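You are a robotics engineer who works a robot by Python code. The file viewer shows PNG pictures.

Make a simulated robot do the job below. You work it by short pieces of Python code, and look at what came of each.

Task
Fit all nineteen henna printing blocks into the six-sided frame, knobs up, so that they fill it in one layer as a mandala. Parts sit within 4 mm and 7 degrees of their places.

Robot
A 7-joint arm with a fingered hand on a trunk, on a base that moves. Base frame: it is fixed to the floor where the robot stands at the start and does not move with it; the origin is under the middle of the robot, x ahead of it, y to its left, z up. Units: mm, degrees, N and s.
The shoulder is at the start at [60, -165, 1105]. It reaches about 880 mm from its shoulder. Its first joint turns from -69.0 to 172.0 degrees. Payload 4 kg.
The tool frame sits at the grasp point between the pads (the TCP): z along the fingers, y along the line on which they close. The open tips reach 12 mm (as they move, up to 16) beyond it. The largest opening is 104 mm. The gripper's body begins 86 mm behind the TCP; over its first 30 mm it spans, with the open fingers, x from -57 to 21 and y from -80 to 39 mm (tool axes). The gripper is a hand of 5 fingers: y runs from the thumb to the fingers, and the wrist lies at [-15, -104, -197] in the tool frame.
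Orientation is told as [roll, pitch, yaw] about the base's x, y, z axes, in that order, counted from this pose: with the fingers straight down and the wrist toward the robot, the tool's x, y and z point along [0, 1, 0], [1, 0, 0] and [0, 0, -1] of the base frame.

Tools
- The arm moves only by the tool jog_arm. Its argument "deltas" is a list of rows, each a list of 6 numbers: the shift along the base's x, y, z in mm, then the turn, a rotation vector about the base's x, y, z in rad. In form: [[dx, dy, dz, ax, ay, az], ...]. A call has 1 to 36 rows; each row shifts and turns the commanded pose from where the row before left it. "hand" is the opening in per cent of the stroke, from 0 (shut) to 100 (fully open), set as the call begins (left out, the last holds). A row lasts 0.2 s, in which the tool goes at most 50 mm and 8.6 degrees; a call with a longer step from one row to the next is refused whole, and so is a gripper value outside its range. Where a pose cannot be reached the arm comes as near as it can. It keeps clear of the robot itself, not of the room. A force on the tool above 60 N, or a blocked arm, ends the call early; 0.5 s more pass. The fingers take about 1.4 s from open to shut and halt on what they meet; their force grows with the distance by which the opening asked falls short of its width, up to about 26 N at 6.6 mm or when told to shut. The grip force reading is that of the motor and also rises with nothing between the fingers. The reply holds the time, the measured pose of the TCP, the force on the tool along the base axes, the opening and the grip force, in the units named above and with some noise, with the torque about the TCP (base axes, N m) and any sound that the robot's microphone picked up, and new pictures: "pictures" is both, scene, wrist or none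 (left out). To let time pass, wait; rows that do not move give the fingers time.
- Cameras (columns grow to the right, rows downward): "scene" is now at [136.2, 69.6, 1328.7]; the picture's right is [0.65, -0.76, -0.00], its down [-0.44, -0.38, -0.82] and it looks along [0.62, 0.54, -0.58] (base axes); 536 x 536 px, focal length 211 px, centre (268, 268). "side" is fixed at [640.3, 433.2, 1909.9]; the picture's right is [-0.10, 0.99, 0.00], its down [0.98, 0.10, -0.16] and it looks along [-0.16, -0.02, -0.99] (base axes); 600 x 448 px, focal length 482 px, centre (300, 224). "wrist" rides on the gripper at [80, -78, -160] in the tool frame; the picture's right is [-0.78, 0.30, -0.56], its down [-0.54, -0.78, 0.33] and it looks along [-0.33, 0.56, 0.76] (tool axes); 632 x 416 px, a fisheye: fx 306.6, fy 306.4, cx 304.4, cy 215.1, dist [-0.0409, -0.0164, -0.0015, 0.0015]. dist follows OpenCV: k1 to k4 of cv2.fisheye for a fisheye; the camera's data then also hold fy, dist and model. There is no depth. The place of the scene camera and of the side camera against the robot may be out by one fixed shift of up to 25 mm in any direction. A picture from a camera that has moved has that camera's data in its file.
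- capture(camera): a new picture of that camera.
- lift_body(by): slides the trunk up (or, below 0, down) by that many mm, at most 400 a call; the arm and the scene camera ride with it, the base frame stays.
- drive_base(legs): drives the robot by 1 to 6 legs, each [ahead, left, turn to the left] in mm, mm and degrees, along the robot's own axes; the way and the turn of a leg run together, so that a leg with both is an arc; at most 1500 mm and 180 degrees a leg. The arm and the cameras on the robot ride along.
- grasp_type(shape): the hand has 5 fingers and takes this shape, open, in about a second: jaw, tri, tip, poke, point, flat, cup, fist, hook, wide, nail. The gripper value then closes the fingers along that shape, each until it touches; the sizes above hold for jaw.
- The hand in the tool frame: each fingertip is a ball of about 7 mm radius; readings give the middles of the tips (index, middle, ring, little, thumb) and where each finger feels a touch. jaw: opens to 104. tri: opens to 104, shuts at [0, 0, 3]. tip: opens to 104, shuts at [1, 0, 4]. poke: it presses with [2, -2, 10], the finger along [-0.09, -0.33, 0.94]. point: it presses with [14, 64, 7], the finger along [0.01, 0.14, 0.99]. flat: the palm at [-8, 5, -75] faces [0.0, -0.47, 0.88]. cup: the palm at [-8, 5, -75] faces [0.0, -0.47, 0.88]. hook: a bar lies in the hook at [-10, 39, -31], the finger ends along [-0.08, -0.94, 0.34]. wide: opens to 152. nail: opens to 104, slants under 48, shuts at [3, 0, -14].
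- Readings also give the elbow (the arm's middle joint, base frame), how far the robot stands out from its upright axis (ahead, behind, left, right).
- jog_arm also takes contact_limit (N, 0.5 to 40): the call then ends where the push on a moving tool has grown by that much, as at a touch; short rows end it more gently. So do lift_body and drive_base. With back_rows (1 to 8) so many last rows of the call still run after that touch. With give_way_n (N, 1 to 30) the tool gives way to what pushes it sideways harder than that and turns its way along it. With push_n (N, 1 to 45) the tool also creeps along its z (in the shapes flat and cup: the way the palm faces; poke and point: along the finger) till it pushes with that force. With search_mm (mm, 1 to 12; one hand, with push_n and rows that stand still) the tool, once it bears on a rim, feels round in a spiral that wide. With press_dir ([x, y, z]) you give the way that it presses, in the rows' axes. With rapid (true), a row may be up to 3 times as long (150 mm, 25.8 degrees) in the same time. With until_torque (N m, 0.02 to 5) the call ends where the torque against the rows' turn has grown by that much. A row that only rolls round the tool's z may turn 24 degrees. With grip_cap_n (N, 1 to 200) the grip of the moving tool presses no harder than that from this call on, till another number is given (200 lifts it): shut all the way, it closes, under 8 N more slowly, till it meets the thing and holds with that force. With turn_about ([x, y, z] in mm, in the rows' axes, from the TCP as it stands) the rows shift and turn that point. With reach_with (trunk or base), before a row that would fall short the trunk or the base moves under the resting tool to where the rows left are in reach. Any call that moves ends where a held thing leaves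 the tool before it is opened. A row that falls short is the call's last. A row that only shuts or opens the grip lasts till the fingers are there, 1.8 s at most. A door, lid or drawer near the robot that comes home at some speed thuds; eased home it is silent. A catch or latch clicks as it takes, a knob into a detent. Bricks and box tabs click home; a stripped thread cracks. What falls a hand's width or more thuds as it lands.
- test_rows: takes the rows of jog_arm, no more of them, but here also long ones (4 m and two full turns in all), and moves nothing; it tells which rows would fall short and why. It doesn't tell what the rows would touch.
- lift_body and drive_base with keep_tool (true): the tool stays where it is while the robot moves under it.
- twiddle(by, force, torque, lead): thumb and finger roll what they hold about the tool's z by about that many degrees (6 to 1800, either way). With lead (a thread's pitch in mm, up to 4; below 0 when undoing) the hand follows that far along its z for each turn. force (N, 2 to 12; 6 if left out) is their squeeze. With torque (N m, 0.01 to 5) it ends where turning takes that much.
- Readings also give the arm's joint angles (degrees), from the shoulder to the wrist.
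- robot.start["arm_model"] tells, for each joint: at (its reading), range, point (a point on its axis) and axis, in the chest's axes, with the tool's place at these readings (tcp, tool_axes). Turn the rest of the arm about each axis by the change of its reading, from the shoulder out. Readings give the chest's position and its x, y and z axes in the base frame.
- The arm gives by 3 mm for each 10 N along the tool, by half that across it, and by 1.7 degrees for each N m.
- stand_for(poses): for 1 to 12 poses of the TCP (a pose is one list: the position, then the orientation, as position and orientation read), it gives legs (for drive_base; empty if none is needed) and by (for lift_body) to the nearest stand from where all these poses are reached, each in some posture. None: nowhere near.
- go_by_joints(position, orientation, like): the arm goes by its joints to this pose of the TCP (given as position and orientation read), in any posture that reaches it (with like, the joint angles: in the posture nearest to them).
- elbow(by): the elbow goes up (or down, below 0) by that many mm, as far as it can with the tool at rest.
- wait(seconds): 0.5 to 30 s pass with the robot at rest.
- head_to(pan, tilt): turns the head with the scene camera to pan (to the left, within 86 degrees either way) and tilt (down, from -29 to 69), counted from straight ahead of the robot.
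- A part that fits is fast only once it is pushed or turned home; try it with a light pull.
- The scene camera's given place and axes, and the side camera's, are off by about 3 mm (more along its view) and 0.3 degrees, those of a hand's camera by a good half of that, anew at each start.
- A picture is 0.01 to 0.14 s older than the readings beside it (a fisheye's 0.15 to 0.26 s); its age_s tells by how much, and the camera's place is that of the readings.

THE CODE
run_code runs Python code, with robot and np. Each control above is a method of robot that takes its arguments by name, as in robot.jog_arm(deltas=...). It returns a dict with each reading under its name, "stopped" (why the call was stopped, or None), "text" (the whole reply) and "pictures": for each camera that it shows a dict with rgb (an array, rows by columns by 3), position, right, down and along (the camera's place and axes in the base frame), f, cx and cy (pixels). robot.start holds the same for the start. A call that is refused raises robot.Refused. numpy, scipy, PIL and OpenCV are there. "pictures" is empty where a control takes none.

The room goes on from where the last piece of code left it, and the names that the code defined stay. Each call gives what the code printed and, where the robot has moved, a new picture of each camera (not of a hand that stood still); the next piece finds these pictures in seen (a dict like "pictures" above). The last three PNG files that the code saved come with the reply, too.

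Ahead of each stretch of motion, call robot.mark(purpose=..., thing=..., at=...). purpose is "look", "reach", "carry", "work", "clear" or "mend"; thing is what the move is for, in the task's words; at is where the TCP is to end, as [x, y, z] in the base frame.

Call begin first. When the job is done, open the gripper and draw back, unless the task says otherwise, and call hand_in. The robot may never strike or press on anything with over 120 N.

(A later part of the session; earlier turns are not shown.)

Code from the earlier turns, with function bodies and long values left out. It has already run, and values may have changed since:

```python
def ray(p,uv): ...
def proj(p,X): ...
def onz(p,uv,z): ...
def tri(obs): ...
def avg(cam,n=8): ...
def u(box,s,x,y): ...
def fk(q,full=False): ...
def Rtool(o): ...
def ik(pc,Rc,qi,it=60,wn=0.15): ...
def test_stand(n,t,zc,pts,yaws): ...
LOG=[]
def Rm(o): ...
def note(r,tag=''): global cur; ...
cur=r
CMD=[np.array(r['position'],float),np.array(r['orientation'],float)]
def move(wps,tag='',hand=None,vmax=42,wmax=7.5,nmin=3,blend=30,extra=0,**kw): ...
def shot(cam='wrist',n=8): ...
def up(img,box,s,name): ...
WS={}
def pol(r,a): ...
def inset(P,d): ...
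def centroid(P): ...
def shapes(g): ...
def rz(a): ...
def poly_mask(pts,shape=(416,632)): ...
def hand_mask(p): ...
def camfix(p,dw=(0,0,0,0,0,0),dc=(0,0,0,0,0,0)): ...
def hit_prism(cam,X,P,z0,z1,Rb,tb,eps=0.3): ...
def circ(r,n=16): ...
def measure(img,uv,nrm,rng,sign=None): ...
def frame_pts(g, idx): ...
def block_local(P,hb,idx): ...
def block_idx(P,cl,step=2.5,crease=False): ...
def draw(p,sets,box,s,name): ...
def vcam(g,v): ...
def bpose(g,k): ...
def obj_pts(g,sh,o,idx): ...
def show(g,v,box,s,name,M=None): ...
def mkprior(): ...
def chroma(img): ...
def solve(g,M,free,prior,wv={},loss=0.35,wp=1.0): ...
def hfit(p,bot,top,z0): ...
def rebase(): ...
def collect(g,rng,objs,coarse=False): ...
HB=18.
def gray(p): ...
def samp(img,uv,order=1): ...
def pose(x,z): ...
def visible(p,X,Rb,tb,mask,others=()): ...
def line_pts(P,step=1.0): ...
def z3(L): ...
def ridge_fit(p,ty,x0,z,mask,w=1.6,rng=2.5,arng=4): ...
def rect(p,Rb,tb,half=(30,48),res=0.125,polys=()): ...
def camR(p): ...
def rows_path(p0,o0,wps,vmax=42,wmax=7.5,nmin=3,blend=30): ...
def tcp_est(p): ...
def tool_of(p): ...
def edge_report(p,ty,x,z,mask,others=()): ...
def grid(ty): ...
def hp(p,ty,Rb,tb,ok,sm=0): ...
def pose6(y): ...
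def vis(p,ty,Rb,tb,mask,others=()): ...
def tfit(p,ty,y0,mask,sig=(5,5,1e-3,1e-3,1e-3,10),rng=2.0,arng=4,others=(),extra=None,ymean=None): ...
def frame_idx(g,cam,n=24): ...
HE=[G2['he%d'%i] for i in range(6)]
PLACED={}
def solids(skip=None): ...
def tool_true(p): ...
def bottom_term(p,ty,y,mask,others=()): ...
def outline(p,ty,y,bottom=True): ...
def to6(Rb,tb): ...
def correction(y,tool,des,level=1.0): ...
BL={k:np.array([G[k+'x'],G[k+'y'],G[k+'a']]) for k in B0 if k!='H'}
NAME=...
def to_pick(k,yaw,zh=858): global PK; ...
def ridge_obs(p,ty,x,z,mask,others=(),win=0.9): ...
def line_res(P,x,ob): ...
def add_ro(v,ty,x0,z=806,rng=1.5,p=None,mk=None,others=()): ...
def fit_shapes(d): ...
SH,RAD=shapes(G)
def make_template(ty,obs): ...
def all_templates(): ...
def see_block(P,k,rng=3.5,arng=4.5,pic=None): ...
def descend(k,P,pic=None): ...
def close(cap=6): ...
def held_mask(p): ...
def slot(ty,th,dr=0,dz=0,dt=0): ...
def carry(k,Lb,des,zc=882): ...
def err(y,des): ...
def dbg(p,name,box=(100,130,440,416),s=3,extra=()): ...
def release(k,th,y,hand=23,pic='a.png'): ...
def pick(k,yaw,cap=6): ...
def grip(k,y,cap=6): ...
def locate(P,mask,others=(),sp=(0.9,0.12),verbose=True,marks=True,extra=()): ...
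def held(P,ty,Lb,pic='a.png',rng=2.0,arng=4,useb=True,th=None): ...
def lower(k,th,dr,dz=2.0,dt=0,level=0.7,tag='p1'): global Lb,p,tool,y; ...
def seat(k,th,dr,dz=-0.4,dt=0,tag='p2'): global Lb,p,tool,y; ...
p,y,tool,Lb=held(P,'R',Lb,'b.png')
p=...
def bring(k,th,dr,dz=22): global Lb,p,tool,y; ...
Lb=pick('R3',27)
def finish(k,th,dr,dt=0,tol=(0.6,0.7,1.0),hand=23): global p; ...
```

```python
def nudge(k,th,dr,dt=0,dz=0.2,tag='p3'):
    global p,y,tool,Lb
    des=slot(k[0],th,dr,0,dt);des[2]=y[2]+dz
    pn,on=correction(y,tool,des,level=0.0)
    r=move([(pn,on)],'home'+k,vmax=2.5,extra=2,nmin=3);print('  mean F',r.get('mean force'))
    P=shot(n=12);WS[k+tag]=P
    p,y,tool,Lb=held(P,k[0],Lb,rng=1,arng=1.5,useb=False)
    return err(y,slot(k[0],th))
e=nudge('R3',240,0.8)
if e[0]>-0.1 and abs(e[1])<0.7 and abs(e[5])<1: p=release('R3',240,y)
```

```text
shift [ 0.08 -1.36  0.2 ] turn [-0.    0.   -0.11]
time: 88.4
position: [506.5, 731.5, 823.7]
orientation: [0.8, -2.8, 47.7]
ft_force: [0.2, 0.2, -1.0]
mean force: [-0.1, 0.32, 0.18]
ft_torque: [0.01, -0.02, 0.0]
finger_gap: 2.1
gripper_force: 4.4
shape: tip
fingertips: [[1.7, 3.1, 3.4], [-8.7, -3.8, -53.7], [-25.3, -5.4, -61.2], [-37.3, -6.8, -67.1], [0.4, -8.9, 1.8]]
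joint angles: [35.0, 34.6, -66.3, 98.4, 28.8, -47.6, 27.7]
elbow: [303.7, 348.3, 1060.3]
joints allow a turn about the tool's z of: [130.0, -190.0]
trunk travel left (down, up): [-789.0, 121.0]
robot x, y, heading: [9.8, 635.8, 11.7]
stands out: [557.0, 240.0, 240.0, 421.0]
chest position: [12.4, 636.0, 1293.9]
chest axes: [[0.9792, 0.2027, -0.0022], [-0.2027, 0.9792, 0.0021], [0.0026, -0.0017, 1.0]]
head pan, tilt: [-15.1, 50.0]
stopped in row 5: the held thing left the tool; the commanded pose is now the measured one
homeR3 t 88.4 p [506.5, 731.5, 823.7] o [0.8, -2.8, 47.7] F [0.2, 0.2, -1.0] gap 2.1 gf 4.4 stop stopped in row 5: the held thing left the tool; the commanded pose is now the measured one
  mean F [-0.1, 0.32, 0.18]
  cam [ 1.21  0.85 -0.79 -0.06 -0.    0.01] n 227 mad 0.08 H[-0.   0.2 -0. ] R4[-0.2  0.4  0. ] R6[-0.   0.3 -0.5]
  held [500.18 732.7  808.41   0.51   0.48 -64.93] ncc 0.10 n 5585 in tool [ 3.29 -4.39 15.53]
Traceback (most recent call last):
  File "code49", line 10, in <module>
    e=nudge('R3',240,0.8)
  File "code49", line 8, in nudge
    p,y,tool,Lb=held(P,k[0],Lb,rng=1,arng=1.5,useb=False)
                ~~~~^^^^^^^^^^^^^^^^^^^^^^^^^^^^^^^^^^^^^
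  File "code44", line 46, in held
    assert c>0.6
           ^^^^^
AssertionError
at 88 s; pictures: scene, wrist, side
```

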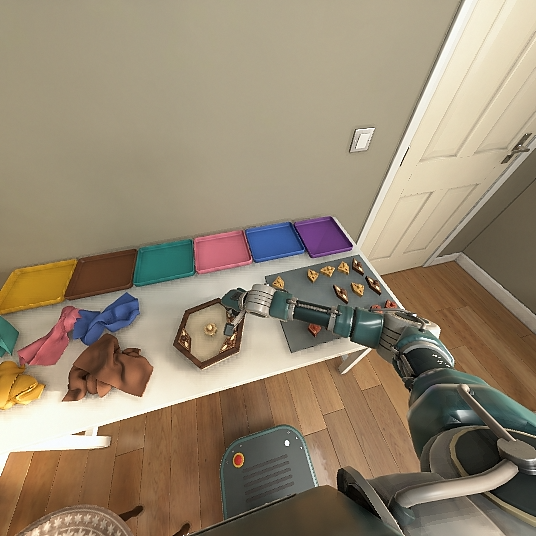

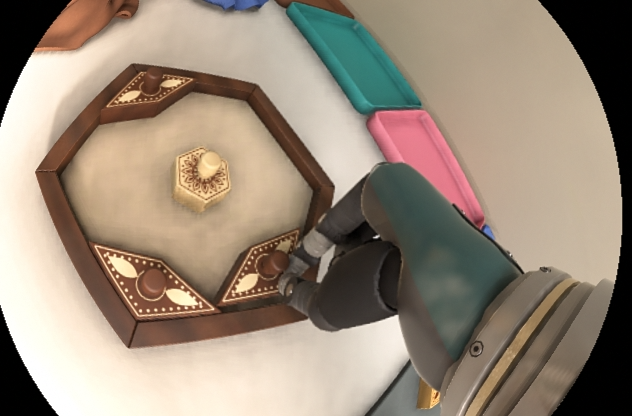

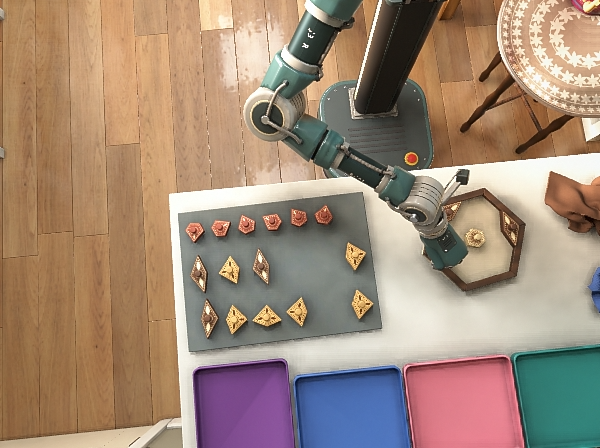

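```python
P=shot(n=12);WS['R3s']=P;mk=held_mask(P)
y0=slot('R',240,-9)
p=locate(P,mk,solids()+[(SH['R'],-HB,0,*pose6(y0))])
yy,c,n=tfit(p,'R',y0,mk,rng=6,arng=12);print(yy,c,n);err(yy,slot('R',240))
Rt,t=tool_true(p);print(Rt.T@(yy[:3]-t))
dbg(p,'a.png',(70,200,350,380),5,extra=[(outline(p,'R',yy),(0,255,0))])
for tag,l in LOG:
    if tag.startswith(('close','carry','low','set')): print(tag,l['finger_gap'],l['gripper_force'],l['fingertips'][0],l['fingertips'][4],l.get('touch'))
```

```text
cam [ 1.22  0.8  -0.81 -0.05  0.   -0.  ] n 235 mad 0.09 H[-0.   0.2 -0. ] R4[-0.2  0.4  0. ] R6[-0.   0.3 -0.5]
[494.52 741.9  808.6    0.     0.   295.44] 0.8890559954510681 7359
  ERR radial -8.04 tang -2.98 z 0.00 tilt 0.0 0.0 yaw 2.96
[13.69 -1.36 15.62]
close 7.8 4.7 [1.1, 13.2, 3.8] [-0.1, -10.5, 2.3] [[2.0, 8.8, 4.4], None, None, None, [1.5, -6.2, 2.5]]
carryH 8.0 6.4 [1.1, 11.1, 5.1] [-0.1, -10.5, 2.3] [[1.0, 7.7, 4.0], None, None, None, [1.5, -5.8, 2.5]]
lowH 7.9 6.3 [1.1, 11.1, 5.1] [-0.1, -10.5, 2.3] [[1.6, 7.9, 3.6], None, None, None, [0.8, -6.3, 3.3]]
setH 6.9 6.3 [1.1, 11.1, 5.1] [1.1, -11.4, 3.2] [[1.6, 7.9, 4.5], None, None, None, [1.7, -6.2, 4.2]]
setH 9.0 5.4 [1.1, 11.1, 5.1] [0.1, -11.6, 2.8] [[2.1, 6.7, 3.7], None, None, None, [2.1, -6.2, 3.2]]
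close 7.8 5.8 [1.0, 9.2, 4.0] [0.4, -14.0, 2.6] [[2.3, 5.3, 3.8], None, None, None, [0.4, -8.9, 3.1]]
carryR4 7.8 5.8 [1.1, 10.0, 4.7] [0.4, -14.0, 2.6] [[2.3, 5.4, 3.3], None, None, None, [0.7, -9.0, 3.1]]
lowR4 7.8 6.3 [1.1, 10.0, 4.7] [0.4, -14.0, 2.6] [[2.0, 4.8, 4.3], None, None, None, [0.9, -8.8, 2.9]]
setR4 7.8 5.5 [1.2, 9.0, 3.7] [0.4, -14.0, 2.6] [[1.4, 5.0, 3.7], None, None, None, [1.5, -8.6, 3.6]]
close 5.0 5.9 [2.3, 10.3, 4.9] [-0.1, -12.9, 3.6] [[0.6, 5.7, 4.8], None, None, None, [0.4, -6.3, 4.3]]
carryR6 4.5 6.3 [0.6, 10.2, 5.6] [-0.1, -12.9, 3.6] [[0.5, 6.2, 5.1], None, None, None, [1.0, -7.6, 3.6]]
lowR6 4.6 5.7 [0.6, 10.2, 5.6] [-0.1, -12.9, 3.6] [[2.6, 5.5, 5.1], None, None, None, [2.1, -7.2, 3.4]]
setR6 4.6 5.9 [0.6, 10.2, 5.6] [-0.1, -12.9, 3.6] [[2.8, 5.7, 4.8], None, None, None, [1.3, -6.6, 3.9]]
close 7.0 4.2 [2.9, 9.8, 4.1] [0.2, -13.9, 2.6] [[2.4, 4.3, 5.2], None, None, None, [1.9, -9.1, 3.1]]
carryR3 3.8 2.6 [1.3, 9.5, 4.9] [0.2, -13.9, 2.6] [[1.7, 3.8, 5.2], None, None, None, [2.1, -9.2, 4.1]]
lowR3 3.8 3.2 [1.3, 9.5, 4.9] [0.2, -13.9, 2.6] [[2.4, 3.2, 4.3], None, None, None, [2.8, -8.7, 4.8]]
setR3 3.8 3.4 [1.3, 9.5, 4.9] [0.2, -13.9, 2.6] [[1.6, 4.4, 4.5], None, None, None, [1.9, -9.2, 3.8]]
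at 88 s; pictures: a.png
```

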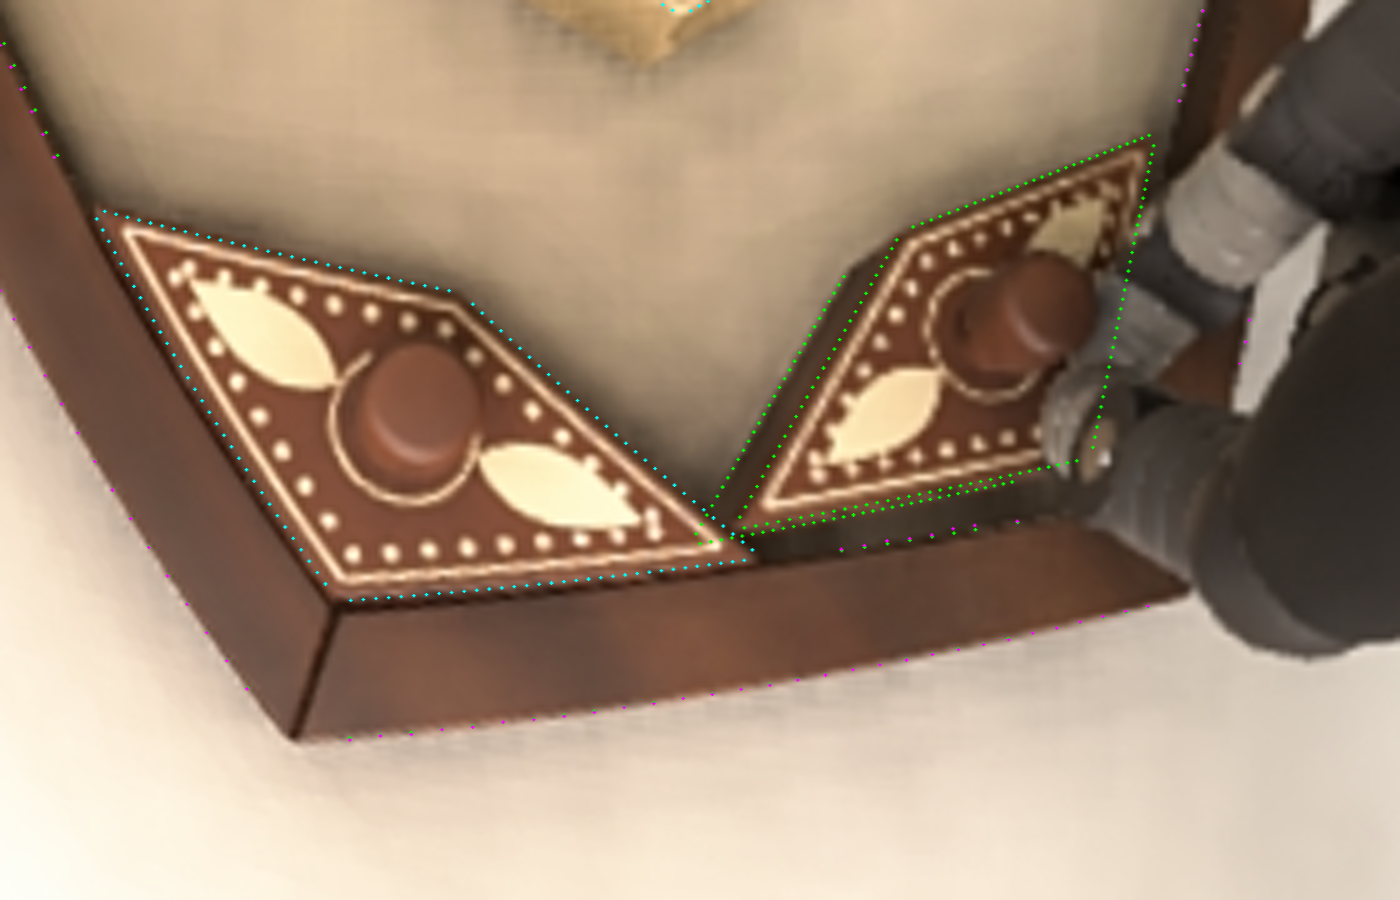

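```python
GOFF=np.array([0.2,-1.0,0])
robot.mark(purpose='mend',thing=NAME['R'],at=[495.,742.,824.])
o=np.array([0,0,47.5]);Rn=Rtool(o)
tg=yy[:3]-Rn@np.array([GOFF[0],GOFF[1],15.2]);pn=CMD[0]+tg-t;print(tg-t)
rows=[[0]*6]*2+rows_path(CMD[0],CMD[1],[(pn,o)],vmax=8,nmin=4)+[[0]*6]*2
r=note(robot.jog_arm(deltas=rows,hand=23),'regrip');CMD[0]=pn;CMD[1]=o
P=shot(n=10);mk=hand_mask(P);p=locate(P,mk,solids()+[(SH['R'],-HB,0,*pose6(yy))])
y,c,n=tfit(p,'R',yy,mk,rng=2,arng=3);Rt,t=tool_true(p);L=Rt.T@(y[:3]-t);print(y,c,L)
dbg(p,'a.png',(70,200,350,380),4,extra=[(outline(p,'R',y),(0,255,0))])
```

```text
[-9.88  9.52 -0.27]
regrip t 90.8 p [494.6, 741.1, 823.3] o [-0.1, -0.2, 47.7] F [0.3, 0.8, -0.2] gap 22.9 gf 0.1 stop None
  cam [ 0.94 -0.11 -0.63 -0.05  0.07  0.03] n 213 mad 0.10 H[-0.   0.2  0. ] R4[-0.1  0.3 -0. ] R6[-0.   0.2 -0.6]
[494.27 742.45 808.6    0.     0.   295.95] 0.8771713617324832 [ 0.99 -0.52 15.5 ]
at 91 s; pictures: scene, wrist, side, a.png
```

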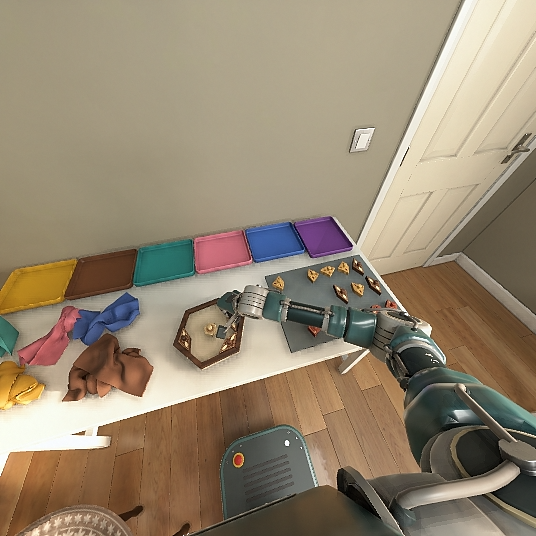

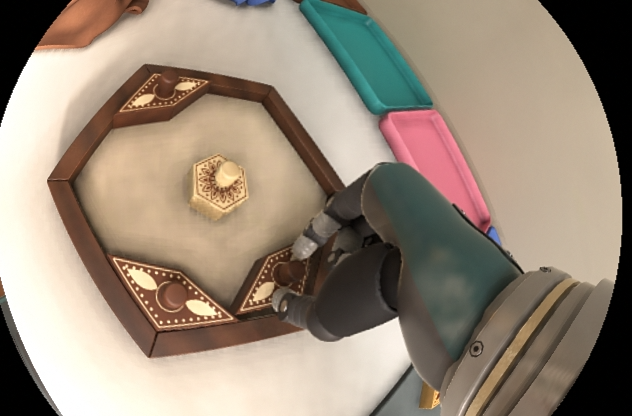

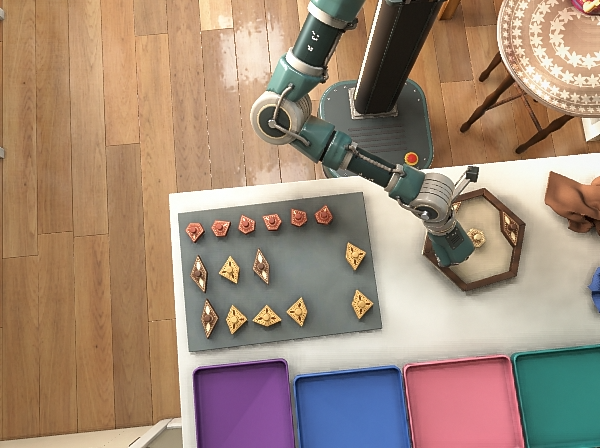

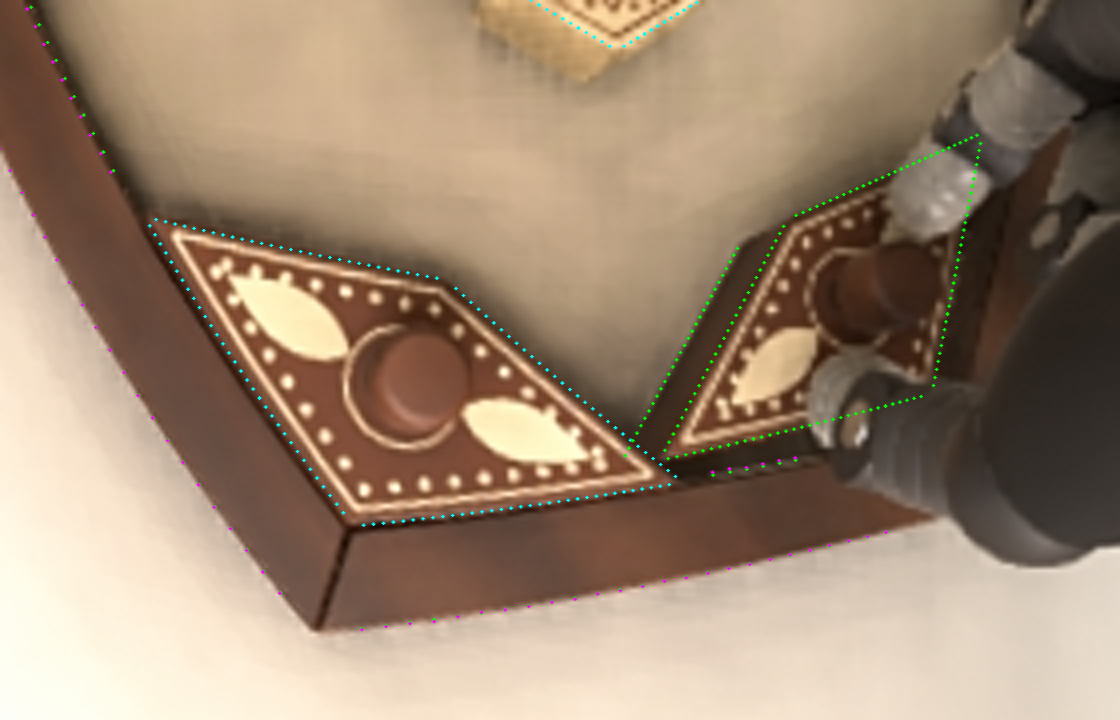

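```python
def close(cap=5,L=None,aim=None):
    aim=GOFF[:2] if aim is None else np.array(aim)
    rows=[[0]*6]*2
    if L is not None and (abs(L[0]-aim[0])>0.4 or abs(L[1]-aim[1])>1.0):
        d=Rtool(CMD[1])@np.r_[L[:2]-aim,0];d[2]=0;CMD[0]=CMD[0]+d;rows=[list(map(float,np.r_[d,0,0,0]))]+rows
    r=note(robot.jog_arm(deltas=rows,hand=0,grip_cap_n=cap),'close');print('  ',r['fingertips'][0],r['fingertips'][4],r.get('touch'))
    return r
PLACED['R6'][[0,1,5]]+=[0,0.1,-0.55]
close(5,L,(0.2,-1.8))
Lb=(Rt.T@pose6(y)[0],np.array([0.3,-1.5,15.5]))
P=shot(n=10);p,y,tool,Lb=held(P,'R',Lb,rng=3,arng=6,useb=False);e=err(y,slot('R',240))
des=slot('R',240,-1.3,1.2,0.3)
pn,on=correction(y,tool,des,level=0.5)
r=move([(pn,on)],'slideR3',vmax=4,extra=2,nmin=4)
P=shot(n=10);p,y,tool,Lb=held(P,'R',Lb,rng=2,arng=3,useb=False);e=err(y,slot('R',240))
```

```text
close t 91.9 p [495.7, 742.1, 822.9] o [-0.1, -0.2, 47.7] F [0.0, 0.6, 0.0] gap 9.8 gf 5.3 stop None
   [1.2, 10.5, 4.3] [-0.1, -13.7, 2.6] [[1.0, 6.6, 3.5], None, None, None, [0.8, -7.6, 2.7]]
  cam [-0.43  1.05 -0.69 -0.04  0.09 -0.08] n 216 mad 0.09 H[0.  0.2 0.1] R4[-0.2  0.3  0. ] R6[0.  0.1 0. ]
  held [495.57 743.08 808.38   0.77  -0.44 -64.36] ncc 0.88 n 4309 in tool [-0.68 -0.55 15.4 ]
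  ERR radial -8.72 tang -1.56 z -0.22 tilt 0.8 -0.4 yaw 3.15
  shift [ 4.67 -6.04  1.41] turn [-0.37  0.25 -3.15]
slideR3 t 93.2 p [500.9, 737.9, 824.8] o [0.0, 0.2, 44.5] F [-0.2, 0.0, -1.2] gap 9.4 gf 4.8 stop None
  cam [-0.52  0.35 -0.83 -0.08  0.16  0.04] n 217 mad 0.08 H[-0.   0.2 -0. ] R4[-0.2  0.3  0. ] R6[-0.   0.1 -0. ]
  held [500.07 737.54 809.31  -0.56   0.79 -66.92] ncc 0.89 n 4282 in tool [-0.58 -0.37 15.32]
  ERR radial -1.89 tang 0.48 z 0.71 tilt -0.6 0.8 yaw 0.60
at 93 s; pictures: scene, wrist, side, a.png
```

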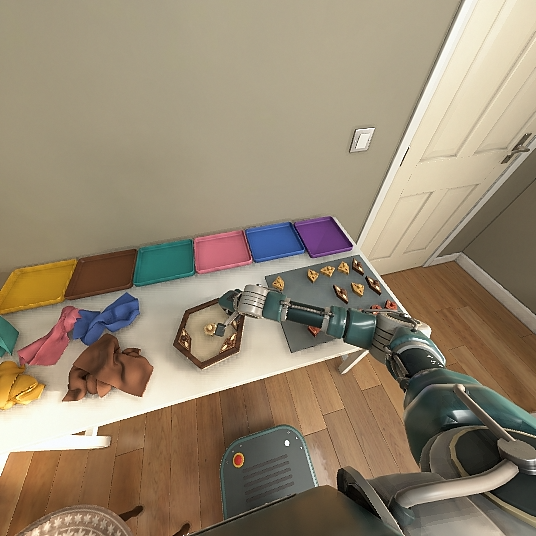

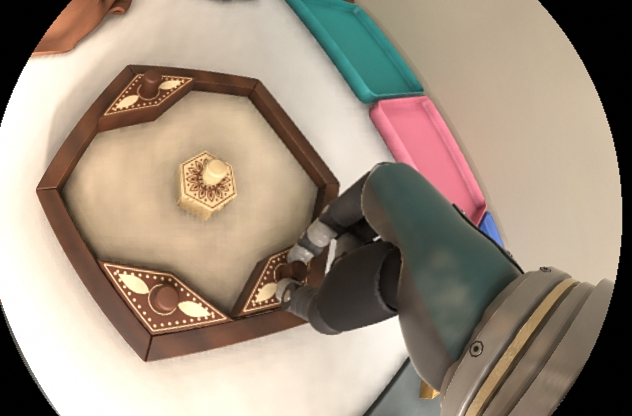

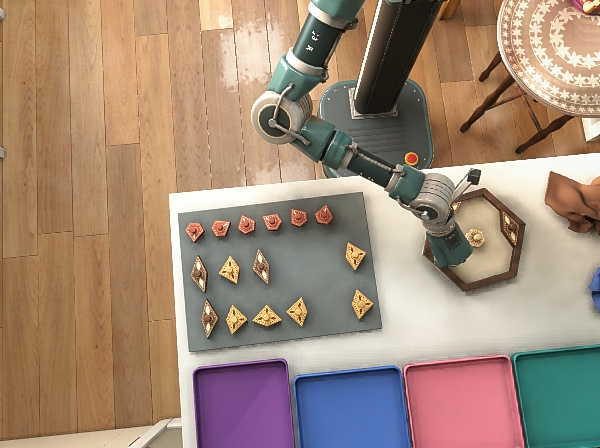

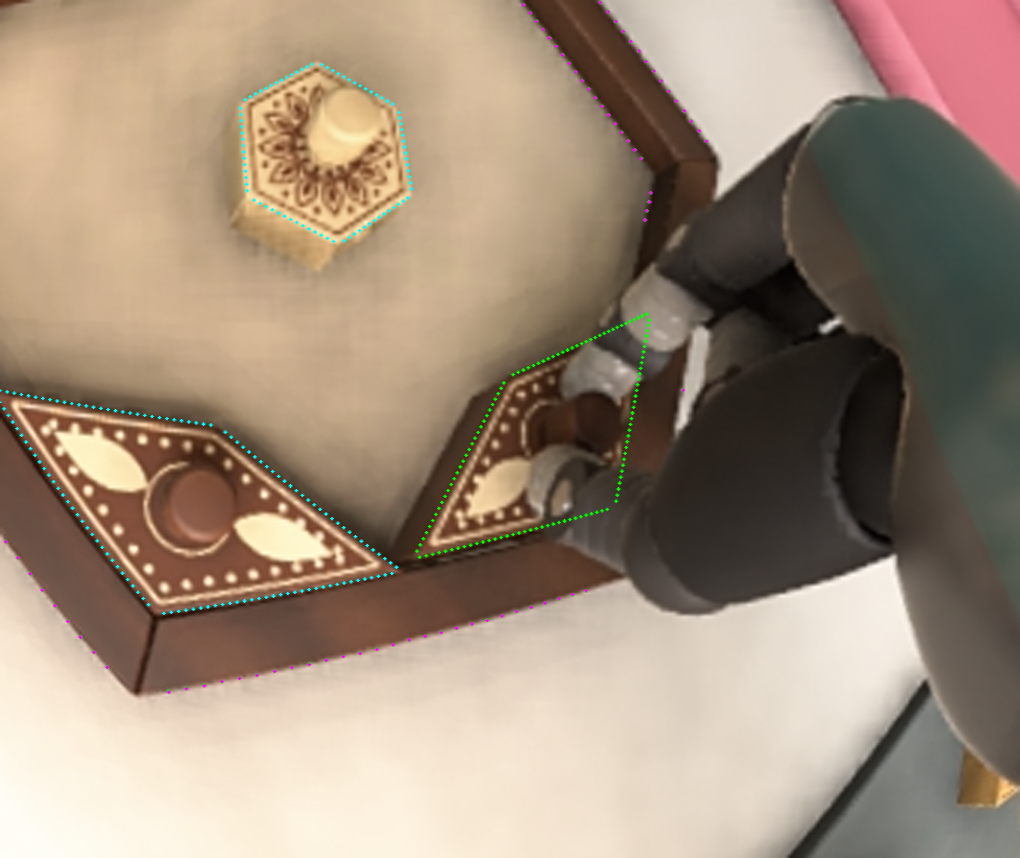

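```python
GOFF=np.array([-0.2,-0.8,0])
finish('R3',240,0.8)
```

```text
shift [ 0.59 -2.66 -1.11] turn [-0.01 -0.01 -0.6 ]
setR3 t 94.6 p [501.3, 734.0, 823.5] o [-0.1, 0.4, 43.8] F [0.7, -0.2, -0.2] gap 9.4 gf 4.7 stop None
  mean F [0.19, 0.34, -0.28]
  cam [ 0.18  1.16 -0.09 -0.02  0.03  0.01] n 219 mad 0.09 H[-0.   0.2  0. ] R4[-0.2  0.3  0. ] R6[-0.   0.1  0. ]
  held [501.18 735.39 809.22  -0.07   0.89 -67.64] ncc 0.88 n 4300 in tool [-0.37 -0.25 15.2 ]
  ERR radial 0.53 tang 0.69 z 0.62 tilt -0.1 0.9 yaw -0.12
open t 96.3 p [501.3, 733.8, 823.4] o [-0.1, 0.4, 43.8] F [0.3, 0.3, 0.2] gap 25.5 gf 0.1 stop None
  cam [ 0.33  0.71 -0.44 -0.03  0.02  0.02] n 212 mad 0.08 H[-0.   0.2 -0. ] R4[-0.2  0.3  0. ] R6[-0.   0.1  0. ]
  released [500.91 735.01 -67.47] 0.88 4859
  ERR radial 0.78 tang 0.29 z 0.00 tilt 0.0 0.0 yaw 0.05
at 96 s; pictures: scene, wrist, side, a.png
```

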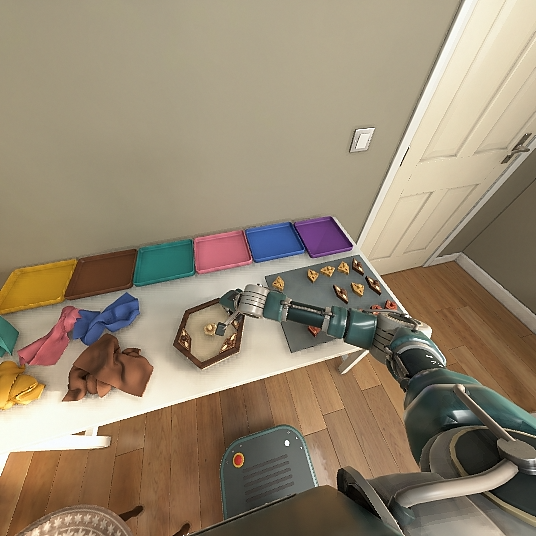

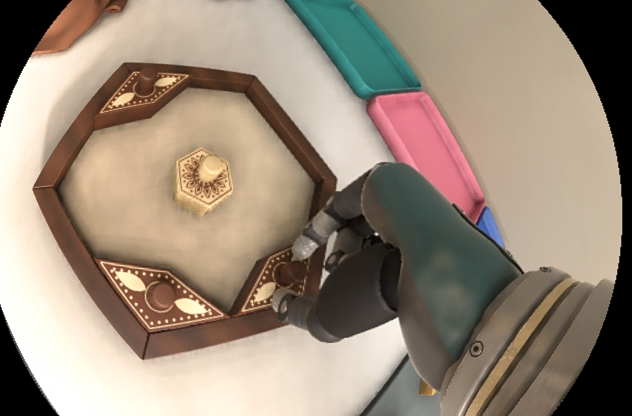

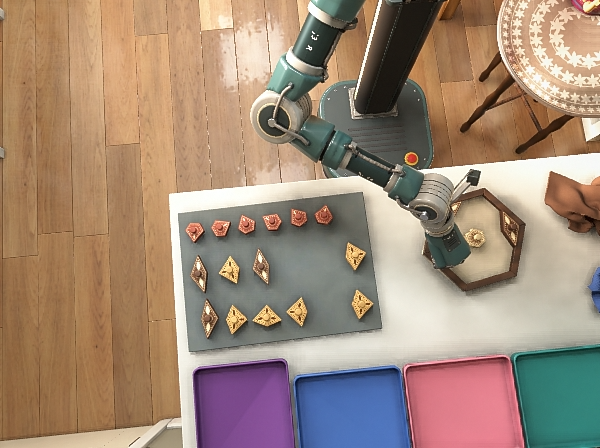

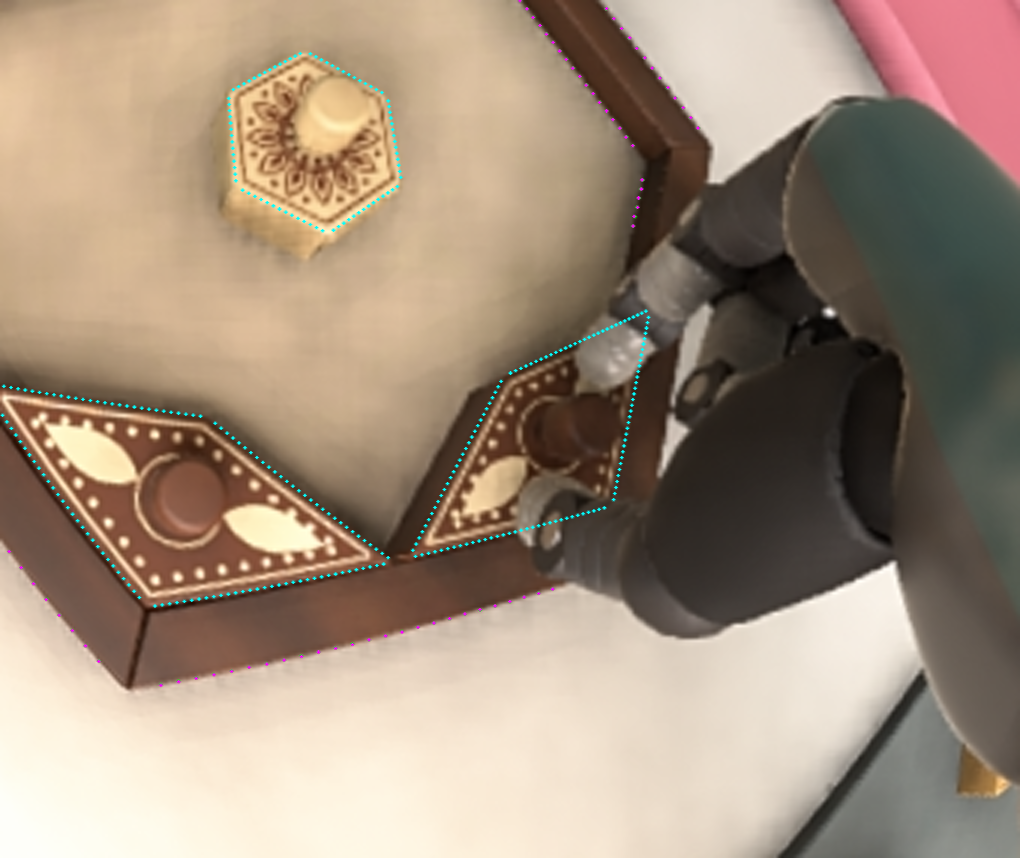

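```python
PLACED['H'][1]+=0.12;PLACED['R4'][:2]+=[-0.12,0.2]
def pick(k,yaw,cap=5):
    P=to_pick(k,yaw)
    y,c,tool,L=descend(k,P,'a.png')
    if not(c>0.6 and abs(L[0]-GOFF[0])<2 and abs(L[1]-GOFF[1])<3 and 14<L[2]<17): print('NOT CLOSED');return None
    return grip(k,y,cap,L)
def grip(k,y,cap=5,L=None):
    r=close(cap,L)
    P=shot(n=10);WS[k+'c']=P;p=camfix(P,dc=HE)
    y2,c,n=tfit(p,k[0],y,held_mask(P),sig=(3,3,0.4,3,3,8),rng=3,arng=6)
    draw(p,[(outline(p,k[0],y2),(0,255,0))],(190,190,370,370),4,'a.png')
    Rt,t=tool_true(p);Rb,tb=pose6(y2);Ln=Rt.T@(tb-t);print('  on closing',y2-y,round(c,2),n,'in tool',Ln)
    assert c>0.6 and abs(Ln[0]-0.2)<2.0
    return (Rt.T@Rb,Ln)
Lb=pick('R2',0)
if Lb is not None: e=bring('R2',300,-2)
```

```text
hoverR2 t 100.0 p [586.8, 333.8, 857.1] o [-0.1, 0.2, 0.1] F [0.0, 0.2, -0.5] gap 25.5 gf 0.1 stop None
  R2 [584.76 333.99 -68.07] ncc 0.93 8787 in tool [-1.42 -1.95 52.35]
downR2 t 102.2 p [584.8, 333.3, 820.2] o [-0.1, 0.2, 0.1] F [0.8, -0.3, 0.3] gap 25.5 gf 0.1 stop None
  R2 [584.32 333.87 -68.11] ncc 0.86 5506 in tool [ 0.62 -0.77 15.29]
close t 104.0 p [584.7, 333.7, 820.2] o [-0.1, 0.2, 0.1] F [-0.6, -0.7, -0.4] gap 10.0 gf 4.8 stop None
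   [1.2, 12.6, 4.3] [-0.2, -13.0, 2.2] [[0.9, 7.7, 3.3], None, None, None, [-0.4, -7.5, 2.6]]
  on closing [ 0.76 -2.61  0.3   0.25 -0.11  2.6 ] 0.88 5200 in tool [-0.77 -0.04 15.29]
  place yaw 58.1
carryR2 t 108.1 p [549.7, 803.0, 845.7] o [0.1, -0.1, 57.9] F [-0.2, 0.0, -0.9] gap 10.0 gf 5.0 stop None
  cam [ 2.15  1.15  0.92 -0.05  0.08  0.01] n 171 mad 0.09 H[-0.1 -0.  -0. ] R4[-0.2 -0.   0.1] R6[-0.1 -0.   0. ] R3[-0.2 -0.2 -0. ]
  held [549.64 803.34 830.69  -0.58   0.98  -7.18] ncc 0.88 n 5199 +bottom [549.73 803.36 830.61  -0.58   0.54  -7.13] 56 in tool [-0.65 -0.08 15.23]
  ERR radial -1.98 tang 0.73 z 22.01 tilt -0.6 0.5 yaw 0.39
at 108 s; pictures: scene, wrist, side, a.png, b.png
```

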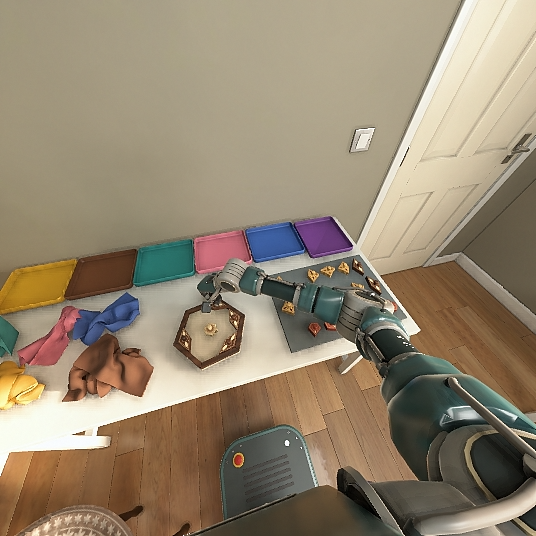

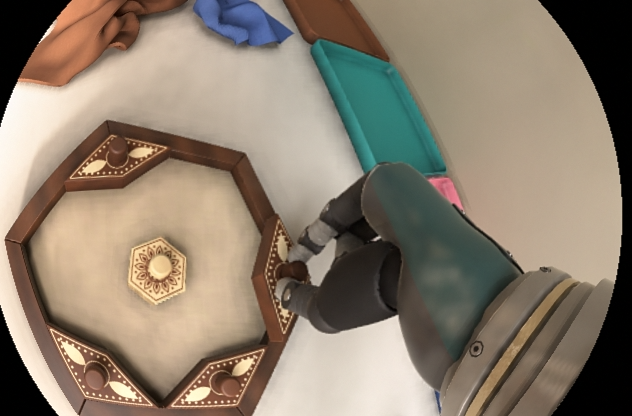

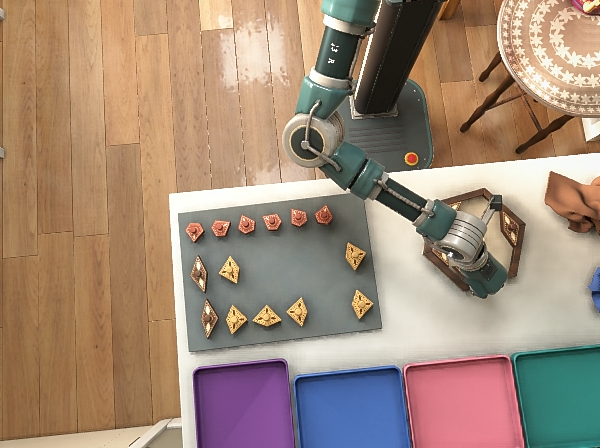

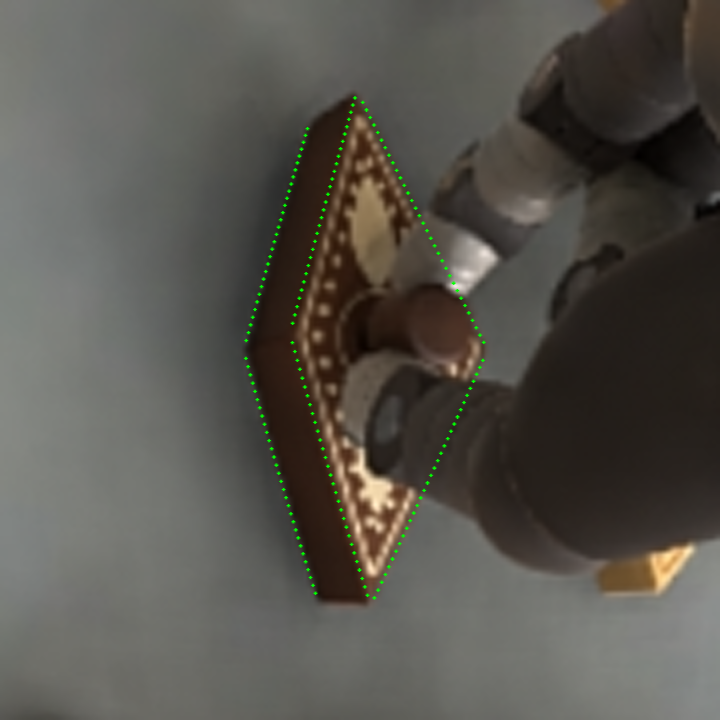

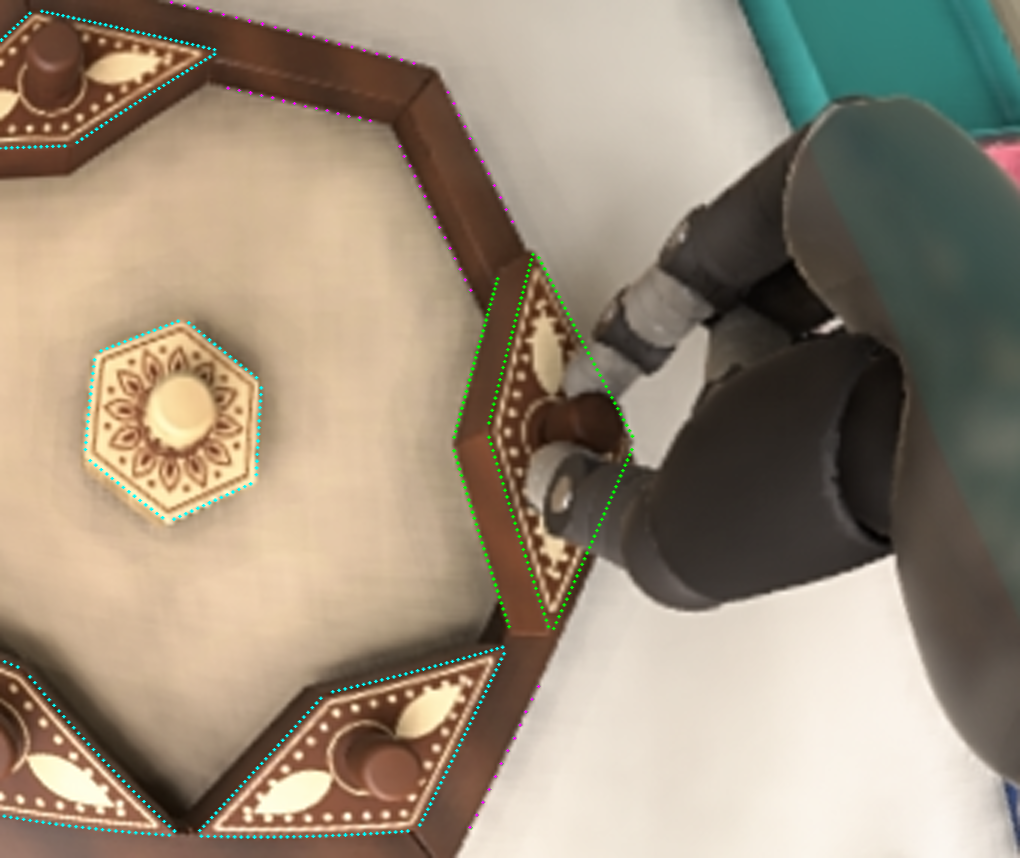

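```python
locate.__defaults__=((),(1.8,0.15),True,True,())
e=lower('R2',300,-1.8,dt=0.3)
if cur['stopped'] is None and e[2]<4: finish('R2',300,0.8)
```

```text
shift [  0.03  -0.55 -20.02] turn [ 0.41 -0.38 -0.39]
lowR2 t 110.5 p [549.8, 802.0, 823.9] o [0.0, -0.4, 57.7] F [0.4, -0.1, -0.6] gap 10.8 gf 5.6 stop None
  cam [ 0.35  1.39  0.14 -0.07  0.08  0.06] n 171 mad 0.08 H[-0.  0. -0.] R4[-0.1  0.1  0. ] R6[-0.1 -0.  -0. ] R3[-0.1 -0.1 -0. ]
  held [549.14 802.86 810.6   -1.01   1.6  -10.55] ncc 0.88 n 5082 in tool [-0.13 -0.29 15.12]
  ERR radial -2.50 tang 0.16 z 2.00 tilt -1.0 1.6 yaw -3.04
  shift [ 3.25 -0.61 -2.4 ] turn [0.08 0.05 3.03]
setR2 t 111.8 p [552.7, 802.1, 822.8] o [0.2, -0.5, 60.7] F [0.0, 0.2, 0.5] gap 10.9 gf 4.8 stop None
  mean F [-0.47, -0.38, 0.82]
  cam [ 0.48  1.68  0.41 -0.08  0.09  0.05] n 166 mad 0.11 H[-0. -0. -0.] R4[-0.1  0.1  0. ] R6[-0.1  0.  -0. ] R3[-0.1 -0.2 -0. ]
  held [552.08 802.34 808.42   0.07   0.49  -7.97] ncc 0.89 n 4912 in tool [-0.14 -0.16 14.96]
  ERR radial 0.49 tang 0.03 z -0.18 tilt 0.1 0.5 yaw -0.45
open t 113.5 p [552.8, 801.9, 822.5] o [0.1, -0.6, 60.6] F [0.4, -0.7, 0.8] gap 23.5 gf 0.0 stop None
  cam [ 0.45  1.76  0.24 -0.09  0.11  0.05] n 165 mad 0.11 H[-0.  0. -0.] R4[-0.1  0.1  0. ] R6[-0.1  0.  -0. ] R3[-0.1 -0.1 -0. ]
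  released [552.02 802.15  -7.86] 0.85 5349
  ERR radial 0.45 tang -0.17 z 0.00 tilt 0.0 0.0 yaw -0.35
at 114 s; pictures: scene, wrist, side, a.png
```

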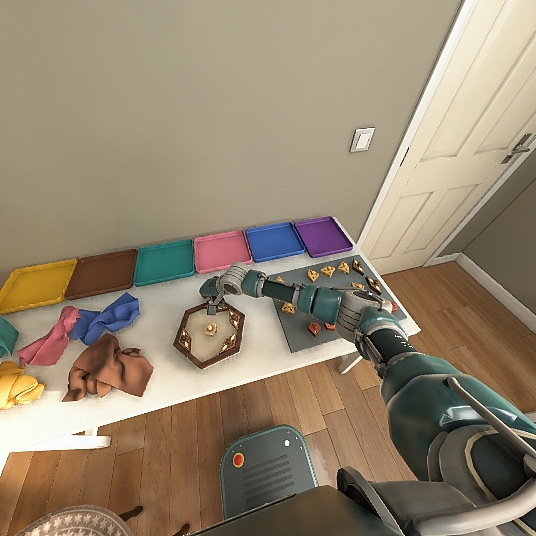

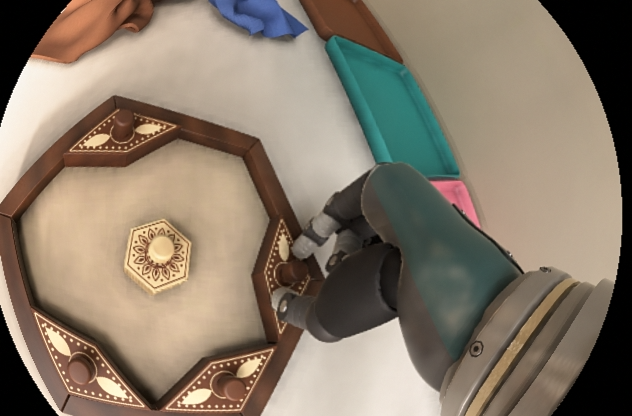

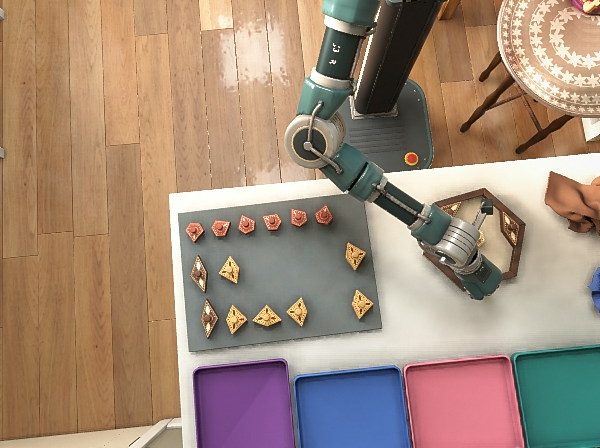

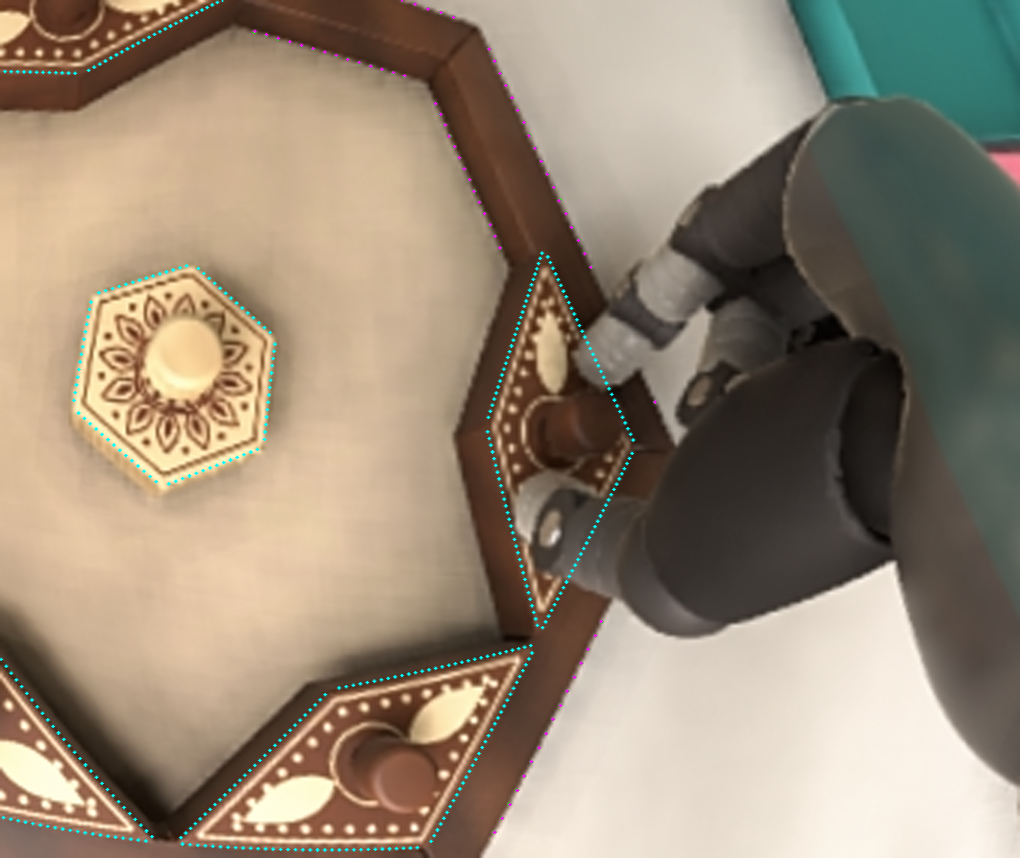

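```python
BL['R5']+=[-1,0.5,0];BL['R1']+=[-1,0.5,0]
rows=rows_path(CMD[0],CMD[1],[([711,230,858],[0,0,-12]),([711,230,821],[0,0,-12])])
print(robot.test_rows(deltas=rows)['text'])
Lb=pick('R5',-12)
if Lb is not None: e=bring('R5',120,-2)
```

```text
every row is in reach
fingertips at the last pose, as now bent (base frame): [[730.0, 225.0, 817.0], [706.0, 222.0, 871.0], [699.0, 206.0, 876.0], [696.0, 196.0, 883.0], [692.0, 234.0, 818.0]]
hoverR5 t 118.7 p [711.9, 229.1, 857.3] o [0.2, 0.2, -11.8] F [0.0, -1.8, -0.2] gap 23.5 gf 0.0 stop None
  R5 [712.14 228.08  99.67] ncc 0.93 8950 in tool [-1.62 -0.46 52.5 ]
downR5 t 120.6 p [713.0, 229.7, 819.2] o [0.2, 0.3, -11.8] F [0.5, -0.4, 0.3] gap 23.5 gf 0.1 stop None
  R5 [711.64 227.15  99.72] ncc 0.87 4332 in tool [ 0.77 -0.75 15.24]
close t 122.1 p [711.8, 229.1, 820.4] o [0.2, 0.2, -11.8] F [0.4, -0.4, 1.2] gap 5.6 gf 5.0 stop None
   [1.4, 10.2, 5.4] [-0.5, -13.9, 3.0] [[1.0, 7.1, 5.2], None, None, None, [1.0, -8.3, 3.8]]
  on closing [ 0.64  2.1   0.1   0.03 -0.03  0.29] 0.9 5362 in tool [ 0.08 -1.17 15.22]
  place yaw 60.7
carryR5 t 128.0 p [386.4, 825.8, 844.6] o [0.1, 0.0, 60.7] F [-0.4, 0.3, 0.0] gap 5.4 gf 5.0 stop None
  cam [-0.06  0.44  0.22 -0.   -0.04 -0.1 ] n 102 mad 0.07 R4[ 0.  -0.   0.2] R6[ 0.1 -0.1 -0. ] R3[-0.1 -0.2 -0.1]
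  held [385.24 823.81 830.47  -1.18   0.55 171.74] ncc 0.90 n 5624 +bottom [385.3  823.83 830.41  -1.27   0.05 171.74] 62 in tool [ 0.5  -1.72 15.42]
  ERR radial -0.67 tang 0.48 z 21.81 tilt -1.3 0.0 yaw -0.74
at 128 s; pictures: scene, wrist, side, a.png, b.png
```

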